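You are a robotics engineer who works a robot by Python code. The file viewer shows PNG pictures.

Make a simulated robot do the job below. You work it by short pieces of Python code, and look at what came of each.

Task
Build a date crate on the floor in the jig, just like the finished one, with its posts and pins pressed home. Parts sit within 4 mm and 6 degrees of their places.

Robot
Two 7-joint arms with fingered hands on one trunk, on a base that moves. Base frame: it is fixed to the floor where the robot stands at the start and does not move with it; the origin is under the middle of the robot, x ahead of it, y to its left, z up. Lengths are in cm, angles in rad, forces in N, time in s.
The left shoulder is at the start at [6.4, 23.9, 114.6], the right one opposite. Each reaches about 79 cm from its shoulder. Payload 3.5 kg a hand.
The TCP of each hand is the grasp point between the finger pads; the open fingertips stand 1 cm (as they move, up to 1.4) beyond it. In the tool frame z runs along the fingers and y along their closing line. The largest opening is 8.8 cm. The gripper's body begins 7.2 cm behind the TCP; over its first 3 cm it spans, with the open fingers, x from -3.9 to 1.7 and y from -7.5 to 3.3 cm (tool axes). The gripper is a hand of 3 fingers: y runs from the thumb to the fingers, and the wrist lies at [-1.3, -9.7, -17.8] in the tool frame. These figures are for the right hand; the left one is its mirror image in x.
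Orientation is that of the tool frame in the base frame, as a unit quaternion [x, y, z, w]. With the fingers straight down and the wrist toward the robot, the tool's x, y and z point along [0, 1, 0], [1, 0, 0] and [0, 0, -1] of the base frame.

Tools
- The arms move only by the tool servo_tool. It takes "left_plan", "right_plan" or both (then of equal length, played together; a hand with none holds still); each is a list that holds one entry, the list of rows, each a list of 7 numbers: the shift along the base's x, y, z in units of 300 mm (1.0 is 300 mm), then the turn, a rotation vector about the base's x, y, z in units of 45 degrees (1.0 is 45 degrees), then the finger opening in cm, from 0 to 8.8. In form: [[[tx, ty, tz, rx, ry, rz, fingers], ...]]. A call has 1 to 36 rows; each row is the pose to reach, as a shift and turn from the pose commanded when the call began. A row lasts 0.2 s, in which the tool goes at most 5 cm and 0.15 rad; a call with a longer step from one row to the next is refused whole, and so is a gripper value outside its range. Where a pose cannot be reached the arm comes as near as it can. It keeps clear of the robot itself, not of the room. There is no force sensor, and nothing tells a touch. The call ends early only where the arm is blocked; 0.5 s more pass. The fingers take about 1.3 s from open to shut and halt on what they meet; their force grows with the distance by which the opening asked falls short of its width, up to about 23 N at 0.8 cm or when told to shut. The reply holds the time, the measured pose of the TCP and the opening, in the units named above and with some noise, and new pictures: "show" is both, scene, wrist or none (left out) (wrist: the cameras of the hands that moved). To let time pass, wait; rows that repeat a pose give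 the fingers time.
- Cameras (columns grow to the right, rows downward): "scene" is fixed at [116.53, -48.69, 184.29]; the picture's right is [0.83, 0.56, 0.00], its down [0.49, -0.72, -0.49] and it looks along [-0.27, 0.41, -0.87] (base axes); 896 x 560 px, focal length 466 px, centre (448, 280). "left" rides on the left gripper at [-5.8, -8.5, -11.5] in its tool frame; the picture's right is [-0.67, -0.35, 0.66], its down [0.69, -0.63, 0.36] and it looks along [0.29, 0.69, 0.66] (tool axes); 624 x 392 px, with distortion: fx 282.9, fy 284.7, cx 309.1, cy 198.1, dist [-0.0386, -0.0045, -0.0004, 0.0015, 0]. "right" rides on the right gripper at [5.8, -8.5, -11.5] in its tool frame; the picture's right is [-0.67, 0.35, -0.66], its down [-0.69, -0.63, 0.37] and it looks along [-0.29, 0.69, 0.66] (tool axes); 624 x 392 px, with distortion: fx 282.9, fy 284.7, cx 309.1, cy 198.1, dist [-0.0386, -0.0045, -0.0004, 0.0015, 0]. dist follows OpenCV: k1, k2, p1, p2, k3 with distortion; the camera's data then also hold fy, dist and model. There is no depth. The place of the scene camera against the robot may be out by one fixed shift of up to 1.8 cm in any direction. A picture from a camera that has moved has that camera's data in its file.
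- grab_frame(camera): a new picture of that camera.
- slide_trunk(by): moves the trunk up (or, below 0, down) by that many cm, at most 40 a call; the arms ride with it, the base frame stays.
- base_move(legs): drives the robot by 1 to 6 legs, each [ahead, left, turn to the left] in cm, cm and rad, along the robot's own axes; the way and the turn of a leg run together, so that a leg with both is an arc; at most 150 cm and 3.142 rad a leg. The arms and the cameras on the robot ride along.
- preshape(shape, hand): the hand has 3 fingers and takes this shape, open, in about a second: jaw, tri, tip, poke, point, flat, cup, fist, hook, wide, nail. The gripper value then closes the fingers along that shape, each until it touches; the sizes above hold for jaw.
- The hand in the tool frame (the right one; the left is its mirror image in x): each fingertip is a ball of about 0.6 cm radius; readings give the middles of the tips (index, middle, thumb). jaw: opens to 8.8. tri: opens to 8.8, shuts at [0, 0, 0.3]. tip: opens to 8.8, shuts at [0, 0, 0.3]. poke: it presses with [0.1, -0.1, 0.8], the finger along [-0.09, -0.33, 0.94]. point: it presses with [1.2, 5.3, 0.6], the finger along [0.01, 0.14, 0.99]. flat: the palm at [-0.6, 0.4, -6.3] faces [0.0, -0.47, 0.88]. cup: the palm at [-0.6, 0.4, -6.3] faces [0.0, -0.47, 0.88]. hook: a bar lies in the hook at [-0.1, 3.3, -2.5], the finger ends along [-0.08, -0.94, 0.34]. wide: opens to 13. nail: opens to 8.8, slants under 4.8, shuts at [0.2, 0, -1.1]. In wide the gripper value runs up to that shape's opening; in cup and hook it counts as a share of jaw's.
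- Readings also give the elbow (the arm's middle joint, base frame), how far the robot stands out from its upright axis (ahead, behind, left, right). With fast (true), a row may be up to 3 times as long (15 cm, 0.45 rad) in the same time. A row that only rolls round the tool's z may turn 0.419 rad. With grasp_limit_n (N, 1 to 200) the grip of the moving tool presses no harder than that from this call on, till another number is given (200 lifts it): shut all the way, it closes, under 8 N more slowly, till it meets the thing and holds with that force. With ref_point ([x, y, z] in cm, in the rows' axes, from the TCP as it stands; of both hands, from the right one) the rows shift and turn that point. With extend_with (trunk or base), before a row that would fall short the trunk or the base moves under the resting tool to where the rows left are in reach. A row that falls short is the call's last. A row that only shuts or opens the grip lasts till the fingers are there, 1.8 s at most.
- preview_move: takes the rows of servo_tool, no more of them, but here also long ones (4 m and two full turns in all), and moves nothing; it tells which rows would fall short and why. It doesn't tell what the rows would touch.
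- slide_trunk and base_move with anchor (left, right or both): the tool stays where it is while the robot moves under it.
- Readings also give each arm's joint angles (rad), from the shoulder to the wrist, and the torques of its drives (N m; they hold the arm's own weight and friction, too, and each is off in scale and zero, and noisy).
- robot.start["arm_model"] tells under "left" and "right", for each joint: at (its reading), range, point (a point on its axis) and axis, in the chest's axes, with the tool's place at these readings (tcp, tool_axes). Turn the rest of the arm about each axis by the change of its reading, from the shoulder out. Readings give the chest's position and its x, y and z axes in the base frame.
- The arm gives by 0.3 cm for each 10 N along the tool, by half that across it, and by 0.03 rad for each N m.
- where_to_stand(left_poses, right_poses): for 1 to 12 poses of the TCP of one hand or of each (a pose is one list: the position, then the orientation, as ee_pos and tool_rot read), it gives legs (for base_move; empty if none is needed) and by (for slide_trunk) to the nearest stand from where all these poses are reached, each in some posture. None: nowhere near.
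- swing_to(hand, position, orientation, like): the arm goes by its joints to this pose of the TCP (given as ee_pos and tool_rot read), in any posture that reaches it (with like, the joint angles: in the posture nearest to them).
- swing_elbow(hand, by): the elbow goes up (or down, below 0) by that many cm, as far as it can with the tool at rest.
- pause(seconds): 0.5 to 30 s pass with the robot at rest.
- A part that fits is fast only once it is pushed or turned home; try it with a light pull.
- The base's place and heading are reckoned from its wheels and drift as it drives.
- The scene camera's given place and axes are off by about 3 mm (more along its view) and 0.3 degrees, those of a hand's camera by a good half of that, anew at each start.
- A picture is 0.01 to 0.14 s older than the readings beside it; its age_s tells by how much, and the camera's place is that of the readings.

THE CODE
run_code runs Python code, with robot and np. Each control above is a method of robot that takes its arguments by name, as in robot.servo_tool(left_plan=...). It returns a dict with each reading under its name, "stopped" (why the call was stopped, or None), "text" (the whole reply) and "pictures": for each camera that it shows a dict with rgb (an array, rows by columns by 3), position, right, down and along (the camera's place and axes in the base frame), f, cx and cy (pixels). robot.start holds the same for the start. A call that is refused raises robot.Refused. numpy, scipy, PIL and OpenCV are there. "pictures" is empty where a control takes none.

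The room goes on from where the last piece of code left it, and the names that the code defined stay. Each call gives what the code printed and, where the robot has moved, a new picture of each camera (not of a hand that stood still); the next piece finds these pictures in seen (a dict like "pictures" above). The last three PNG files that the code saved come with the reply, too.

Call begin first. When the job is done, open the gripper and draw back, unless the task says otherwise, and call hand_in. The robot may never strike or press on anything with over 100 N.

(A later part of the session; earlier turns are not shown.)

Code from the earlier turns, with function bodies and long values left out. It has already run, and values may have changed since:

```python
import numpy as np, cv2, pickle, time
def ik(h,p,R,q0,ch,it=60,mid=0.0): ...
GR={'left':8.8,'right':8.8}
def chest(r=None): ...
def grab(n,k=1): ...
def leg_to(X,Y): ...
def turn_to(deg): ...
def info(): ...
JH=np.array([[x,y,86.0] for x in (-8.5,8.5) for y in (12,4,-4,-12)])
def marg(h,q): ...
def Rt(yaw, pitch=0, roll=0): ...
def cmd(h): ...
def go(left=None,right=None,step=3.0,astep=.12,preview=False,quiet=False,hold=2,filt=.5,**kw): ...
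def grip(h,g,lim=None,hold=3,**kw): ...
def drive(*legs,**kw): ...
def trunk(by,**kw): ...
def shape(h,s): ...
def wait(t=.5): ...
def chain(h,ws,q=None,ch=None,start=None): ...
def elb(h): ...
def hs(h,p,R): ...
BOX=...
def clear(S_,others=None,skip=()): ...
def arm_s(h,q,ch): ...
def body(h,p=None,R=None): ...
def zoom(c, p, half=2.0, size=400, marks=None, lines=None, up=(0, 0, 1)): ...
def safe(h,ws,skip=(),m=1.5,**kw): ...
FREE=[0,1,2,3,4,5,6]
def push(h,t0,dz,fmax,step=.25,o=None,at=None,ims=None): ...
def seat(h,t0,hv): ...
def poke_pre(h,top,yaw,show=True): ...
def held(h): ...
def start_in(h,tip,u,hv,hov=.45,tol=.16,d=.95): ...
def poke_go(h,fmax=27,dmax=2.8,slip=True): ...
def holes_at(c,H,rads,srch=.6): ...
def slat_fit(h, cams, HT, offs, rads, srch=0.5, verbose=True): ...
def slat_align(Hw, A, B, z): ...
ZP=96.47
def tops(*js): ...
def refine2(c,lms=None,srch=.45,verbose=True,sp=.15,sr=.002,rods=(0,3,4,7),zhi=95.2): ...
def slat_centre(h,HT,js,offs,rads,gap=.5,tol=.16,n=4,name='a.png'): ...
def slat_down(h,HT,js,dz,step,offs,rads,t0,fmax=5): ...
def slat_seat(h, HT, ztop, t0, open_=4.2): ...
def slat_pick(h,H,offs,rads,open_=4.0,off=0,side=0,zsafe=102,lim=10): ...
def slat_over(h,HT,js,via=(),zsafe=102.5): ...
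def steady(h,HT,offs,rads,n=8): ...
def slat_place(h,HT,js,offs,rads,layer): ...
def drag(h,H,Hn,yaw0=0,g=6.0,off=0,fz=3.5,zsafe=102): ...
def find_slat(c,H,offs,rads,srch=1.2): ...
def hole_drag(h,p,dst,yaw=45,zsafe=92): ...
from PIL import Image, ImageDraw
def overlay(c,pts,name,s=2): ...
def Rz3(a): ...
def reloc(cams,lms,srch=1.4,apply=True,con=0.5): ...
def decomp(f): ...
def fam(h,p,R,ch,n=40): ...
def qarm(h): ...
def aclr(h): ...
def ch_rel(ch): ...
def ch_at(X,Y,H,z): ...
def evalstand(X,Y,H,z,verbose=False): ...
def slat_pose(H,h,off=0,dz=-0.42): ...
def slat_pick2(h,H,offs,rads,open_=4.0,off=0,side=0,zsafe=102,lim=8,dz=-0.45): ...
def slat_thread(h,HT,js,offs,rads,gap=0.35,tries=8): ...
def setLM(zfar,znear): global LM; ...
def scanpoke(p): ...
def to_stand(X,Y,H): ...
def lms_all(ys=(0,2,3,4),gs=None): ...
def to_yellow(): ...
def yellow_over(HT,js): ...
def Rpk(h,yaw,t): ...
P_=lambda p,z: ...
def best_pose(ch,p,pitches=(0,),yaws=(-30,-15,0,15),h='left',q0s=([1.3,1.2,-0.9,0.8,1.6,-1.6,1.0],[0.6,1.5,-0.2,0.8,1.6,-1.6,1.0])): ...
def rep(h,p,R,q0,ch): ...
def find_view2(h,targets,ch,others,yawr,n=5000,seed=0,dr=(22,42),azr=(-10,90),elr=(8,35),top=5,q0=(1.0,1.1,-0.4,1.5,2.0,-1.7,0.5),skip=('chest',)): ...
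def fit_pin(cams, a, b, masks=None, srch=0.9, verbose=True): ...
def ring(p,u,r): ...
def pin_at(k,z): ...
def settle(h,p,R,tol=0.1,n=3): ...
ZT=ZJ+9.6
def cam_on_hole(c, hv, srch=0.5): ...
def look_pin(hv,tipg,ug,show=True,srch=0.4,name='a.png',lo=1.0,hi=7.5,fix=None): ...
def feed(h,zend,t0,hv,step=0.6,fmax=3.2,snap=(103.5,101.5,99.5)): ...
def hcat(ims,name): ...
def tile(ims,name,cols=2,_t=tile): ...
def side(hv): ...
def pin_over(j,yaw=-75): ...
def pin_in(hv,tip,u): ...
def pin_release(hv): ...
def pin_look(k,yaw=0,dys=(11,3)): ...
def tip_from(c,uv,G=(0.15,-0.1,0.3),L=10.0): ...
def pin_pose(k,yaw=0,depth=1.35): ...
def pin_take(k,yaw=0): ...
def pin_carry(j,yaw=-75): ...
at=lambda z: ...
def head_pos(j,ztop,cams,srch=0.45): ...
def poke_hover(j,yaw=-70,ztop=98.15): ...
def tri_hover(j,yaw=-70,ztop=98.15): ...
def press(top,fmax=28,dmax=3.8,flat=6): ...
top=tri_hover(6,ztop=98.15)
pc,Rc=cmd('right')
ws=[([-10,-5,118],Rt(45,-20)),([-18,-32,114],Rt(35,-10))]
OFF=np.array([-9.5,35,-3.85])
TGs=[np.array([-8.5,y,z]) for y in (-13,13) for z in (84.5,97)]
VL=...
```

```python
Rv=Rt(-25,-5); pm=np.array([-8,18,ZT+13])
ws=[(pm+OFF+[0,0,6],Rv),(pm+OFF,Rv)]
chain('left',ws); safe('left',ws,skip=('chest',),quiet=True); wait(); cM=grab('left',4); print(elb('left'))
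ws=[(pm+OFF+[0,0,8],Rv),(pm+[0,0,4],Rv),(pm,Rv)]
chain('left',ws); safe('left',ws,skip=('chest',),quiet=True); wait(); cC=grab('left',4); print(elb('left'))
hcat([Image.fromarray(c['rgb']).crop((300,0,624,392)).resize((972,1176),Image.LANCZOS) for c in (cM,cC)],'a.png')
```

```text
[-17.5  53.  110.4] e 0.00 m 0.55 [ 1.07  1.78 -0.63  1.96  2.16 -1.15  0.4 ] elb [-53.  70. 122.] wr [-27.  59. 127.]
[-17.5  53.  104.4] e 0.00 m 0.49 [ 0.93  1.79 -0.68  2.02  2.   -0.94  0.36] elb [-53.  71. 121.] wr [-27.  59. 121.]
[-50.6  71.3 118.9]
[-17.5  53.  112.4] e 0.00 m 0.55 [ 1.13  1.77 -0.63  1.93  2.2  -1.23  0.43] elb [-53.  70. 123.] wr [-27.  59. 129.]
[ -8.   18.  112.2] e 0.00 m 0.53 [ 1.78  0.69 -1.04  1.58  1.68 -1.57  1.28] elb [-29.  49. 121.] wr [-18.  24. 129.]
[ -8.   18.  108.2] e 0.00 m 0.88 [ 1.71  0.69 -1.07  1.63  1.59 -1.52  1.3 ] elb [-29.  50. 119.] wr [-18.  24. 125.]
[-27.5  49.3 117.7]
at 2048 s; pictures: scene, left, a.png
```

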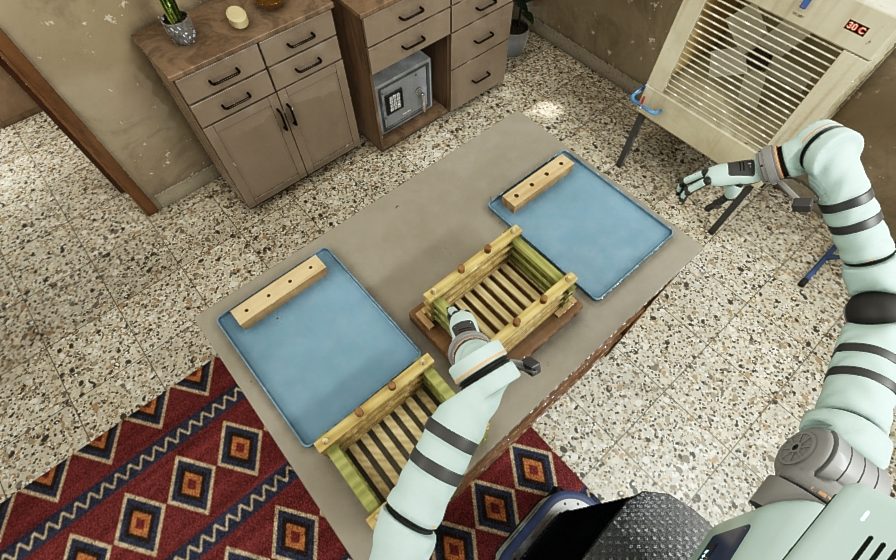

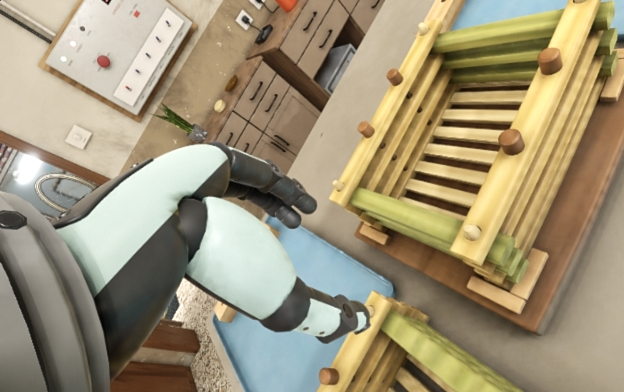

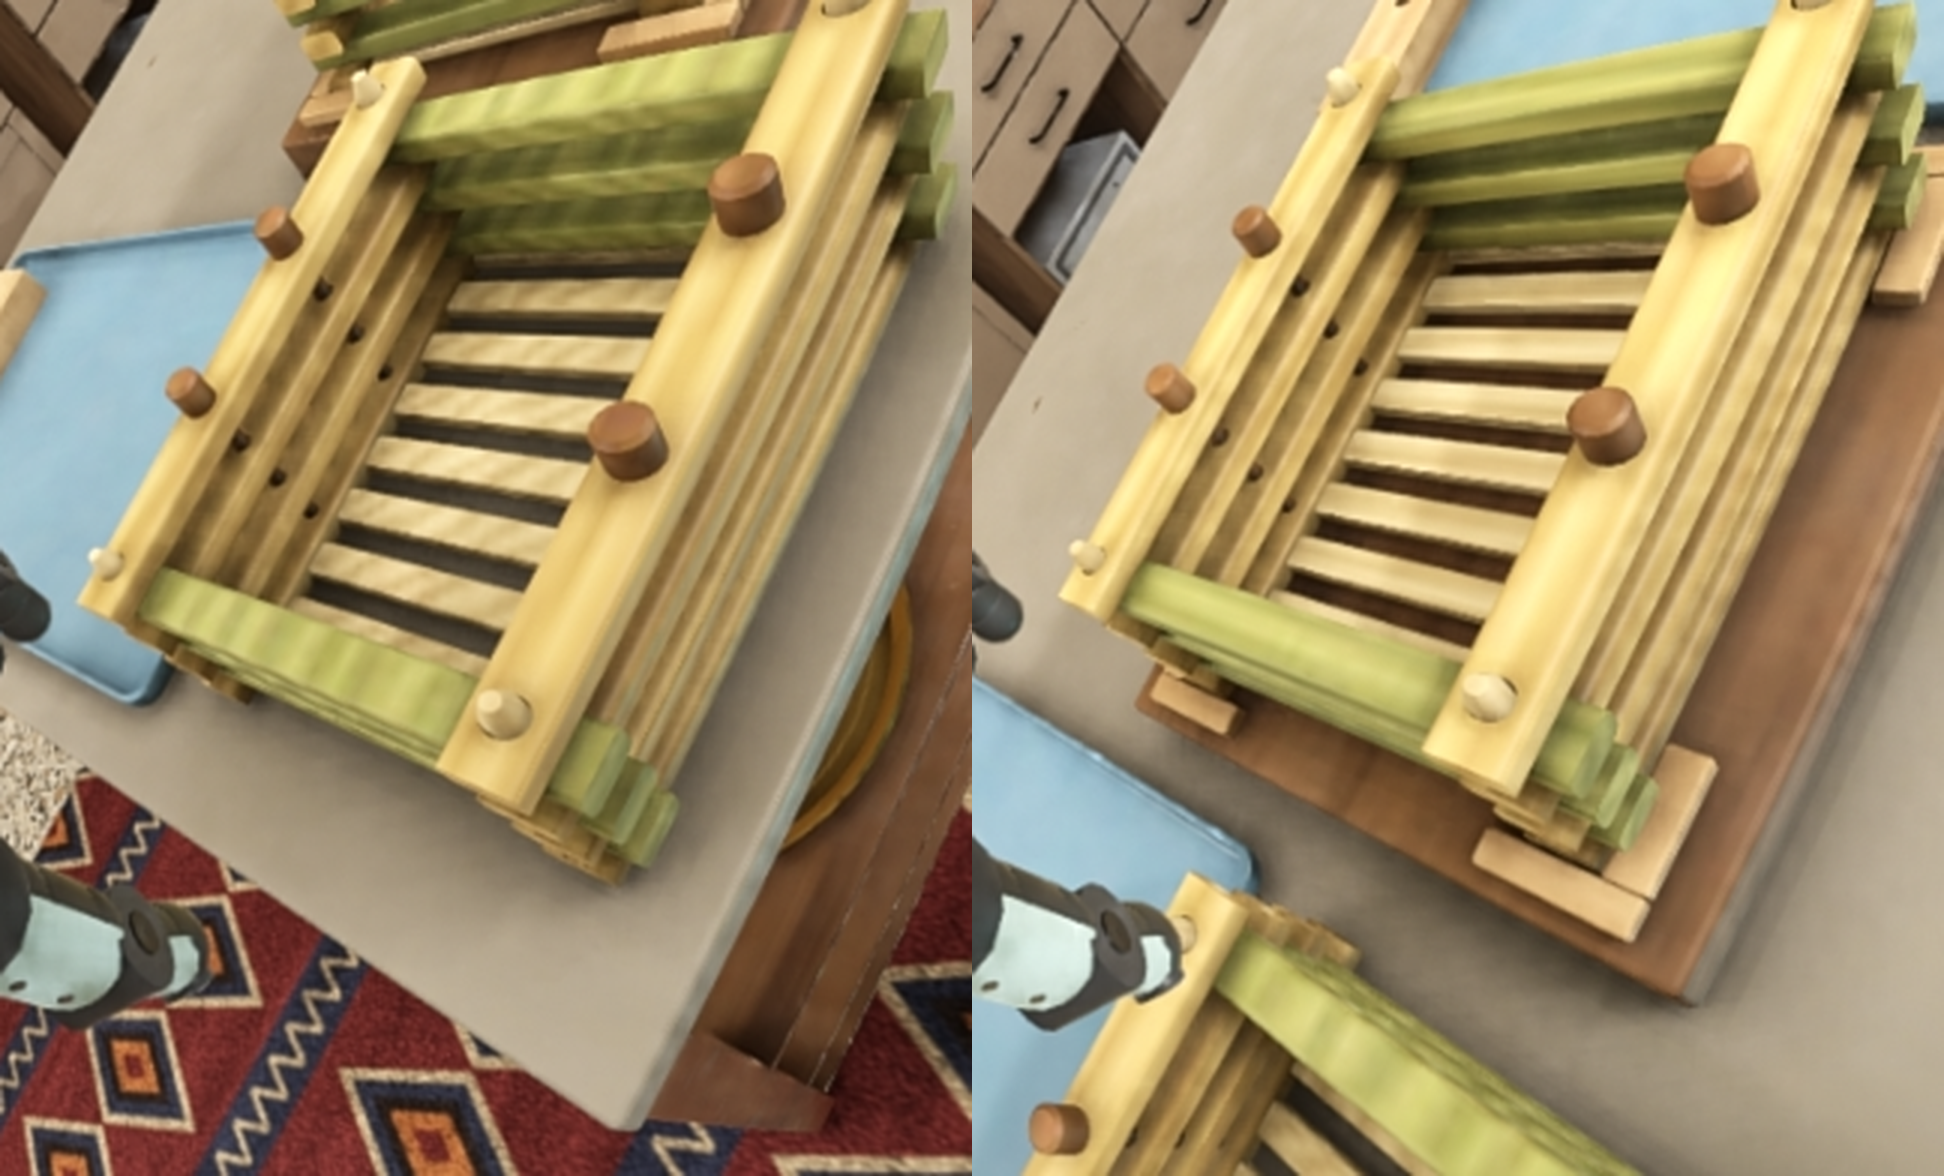

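```python
ws=[(pm+[0,0,8],Rv,8),([-26,42,116],Rt(-15),8)]
safe('left',ws,skip=('chest',),quiet=True)
pc,Rc=cmd('right'); safe('right',[([-24,-30,114],Rc,8)],skip=('chest',),quiet=True); wait(2)
cs=grab('scene',4); cr=grab('right',3); info()
pts=[np.r_[JH[j][:2],ZP] for j in (0,3,4,7)]+[np.r_[JH[j][:2],ZT+1.6] for j in FREE]
im=overlay(cs,pts,'c.png',s=5).crop((290*5,200*5,620*5,545*5)); im=im.resize((1238,1294)); im.save('a.png')
import os; os.remove('c.png')
zoom(cr,np.array([-3,-6,88.]),(19,13),800)[0].save('b.png')
```

```text
robot at X -63.4 Y 18.2 heading 3.0
chest [-63.818  18.116 113.92 ] trunk [-21.4, 24.0] out [45.4, 25.4, 56.3, 64.3]
left [-25.796  42.039 116.12 ] y [ 0.966 -0.259  0.   ] z [ 0.  0. -1.] elbow [-47.521  68.904 124.58 ] q [1.681, 1.623, -0.86, 2.248, 2.21, -1.651, 1.318] grip 8.04 jaw
right [-24.007 -30.301 114.42 ] y [0.807 0.565 0.173] z [ 0.141  0.101 -0.985] elbow [-53.844 -35.689 111.39 ] q [0.002, 1.447, 0.853, 1.628, 2.503, -1.906, 0.171] grip 8.06 jaw
at 2055 s; pictures: scene, right, left, a.png, b.png
```

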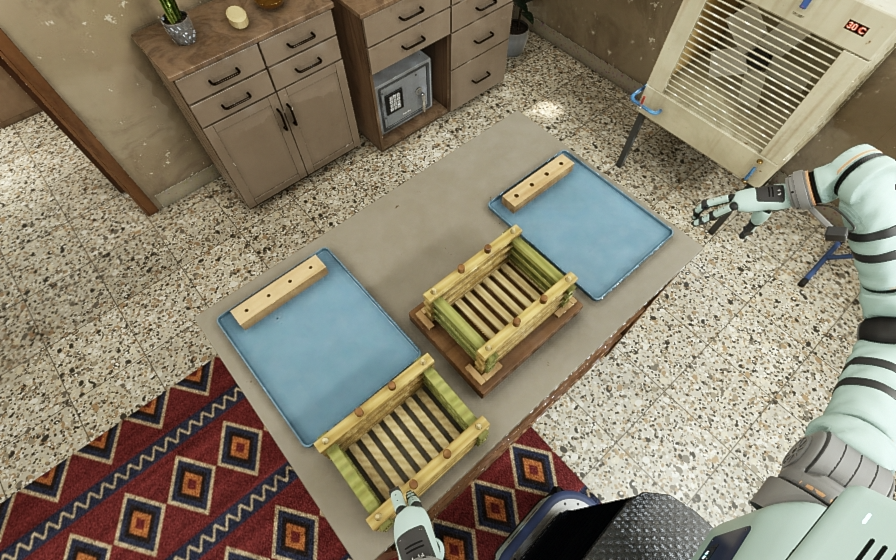

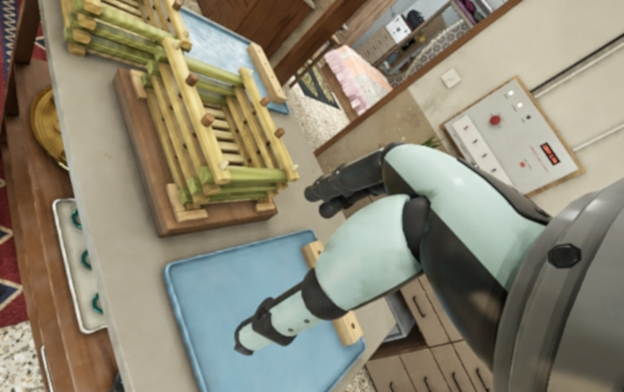

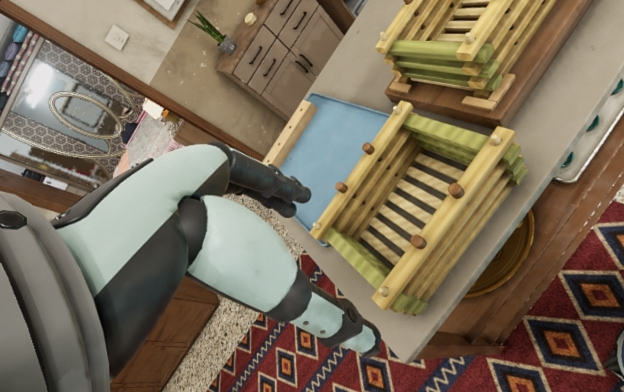

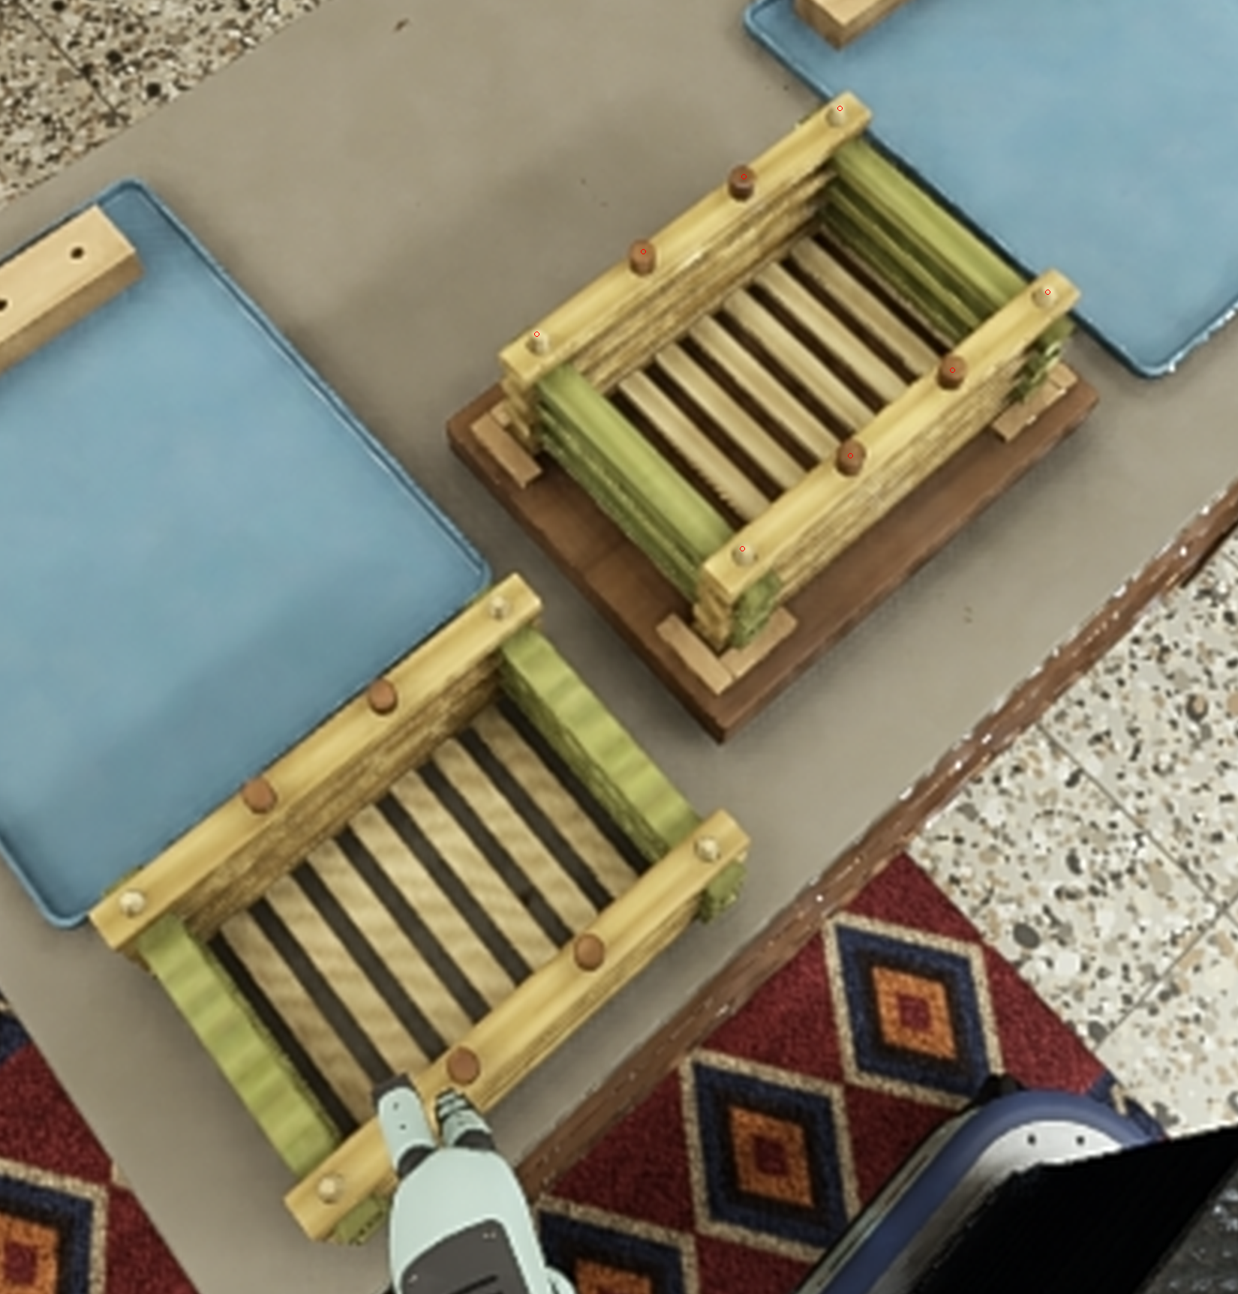

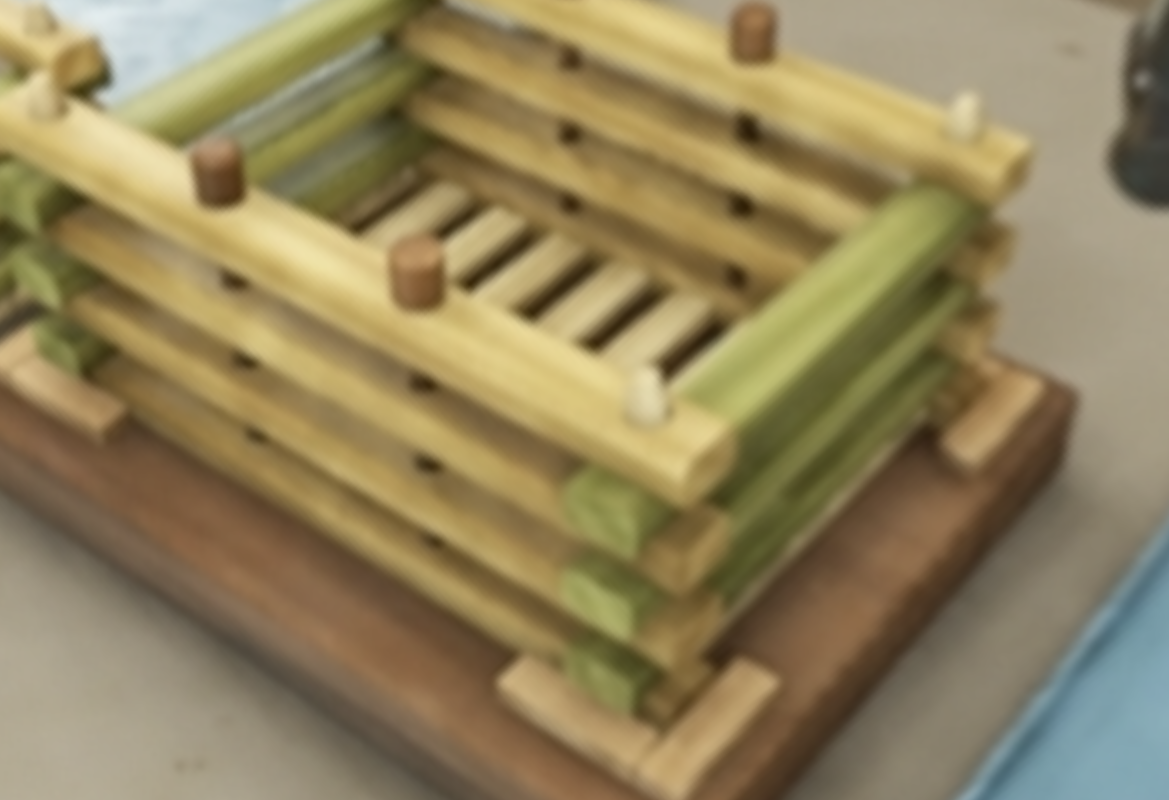

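Request:
hand_in()

```text
Handed in.
```

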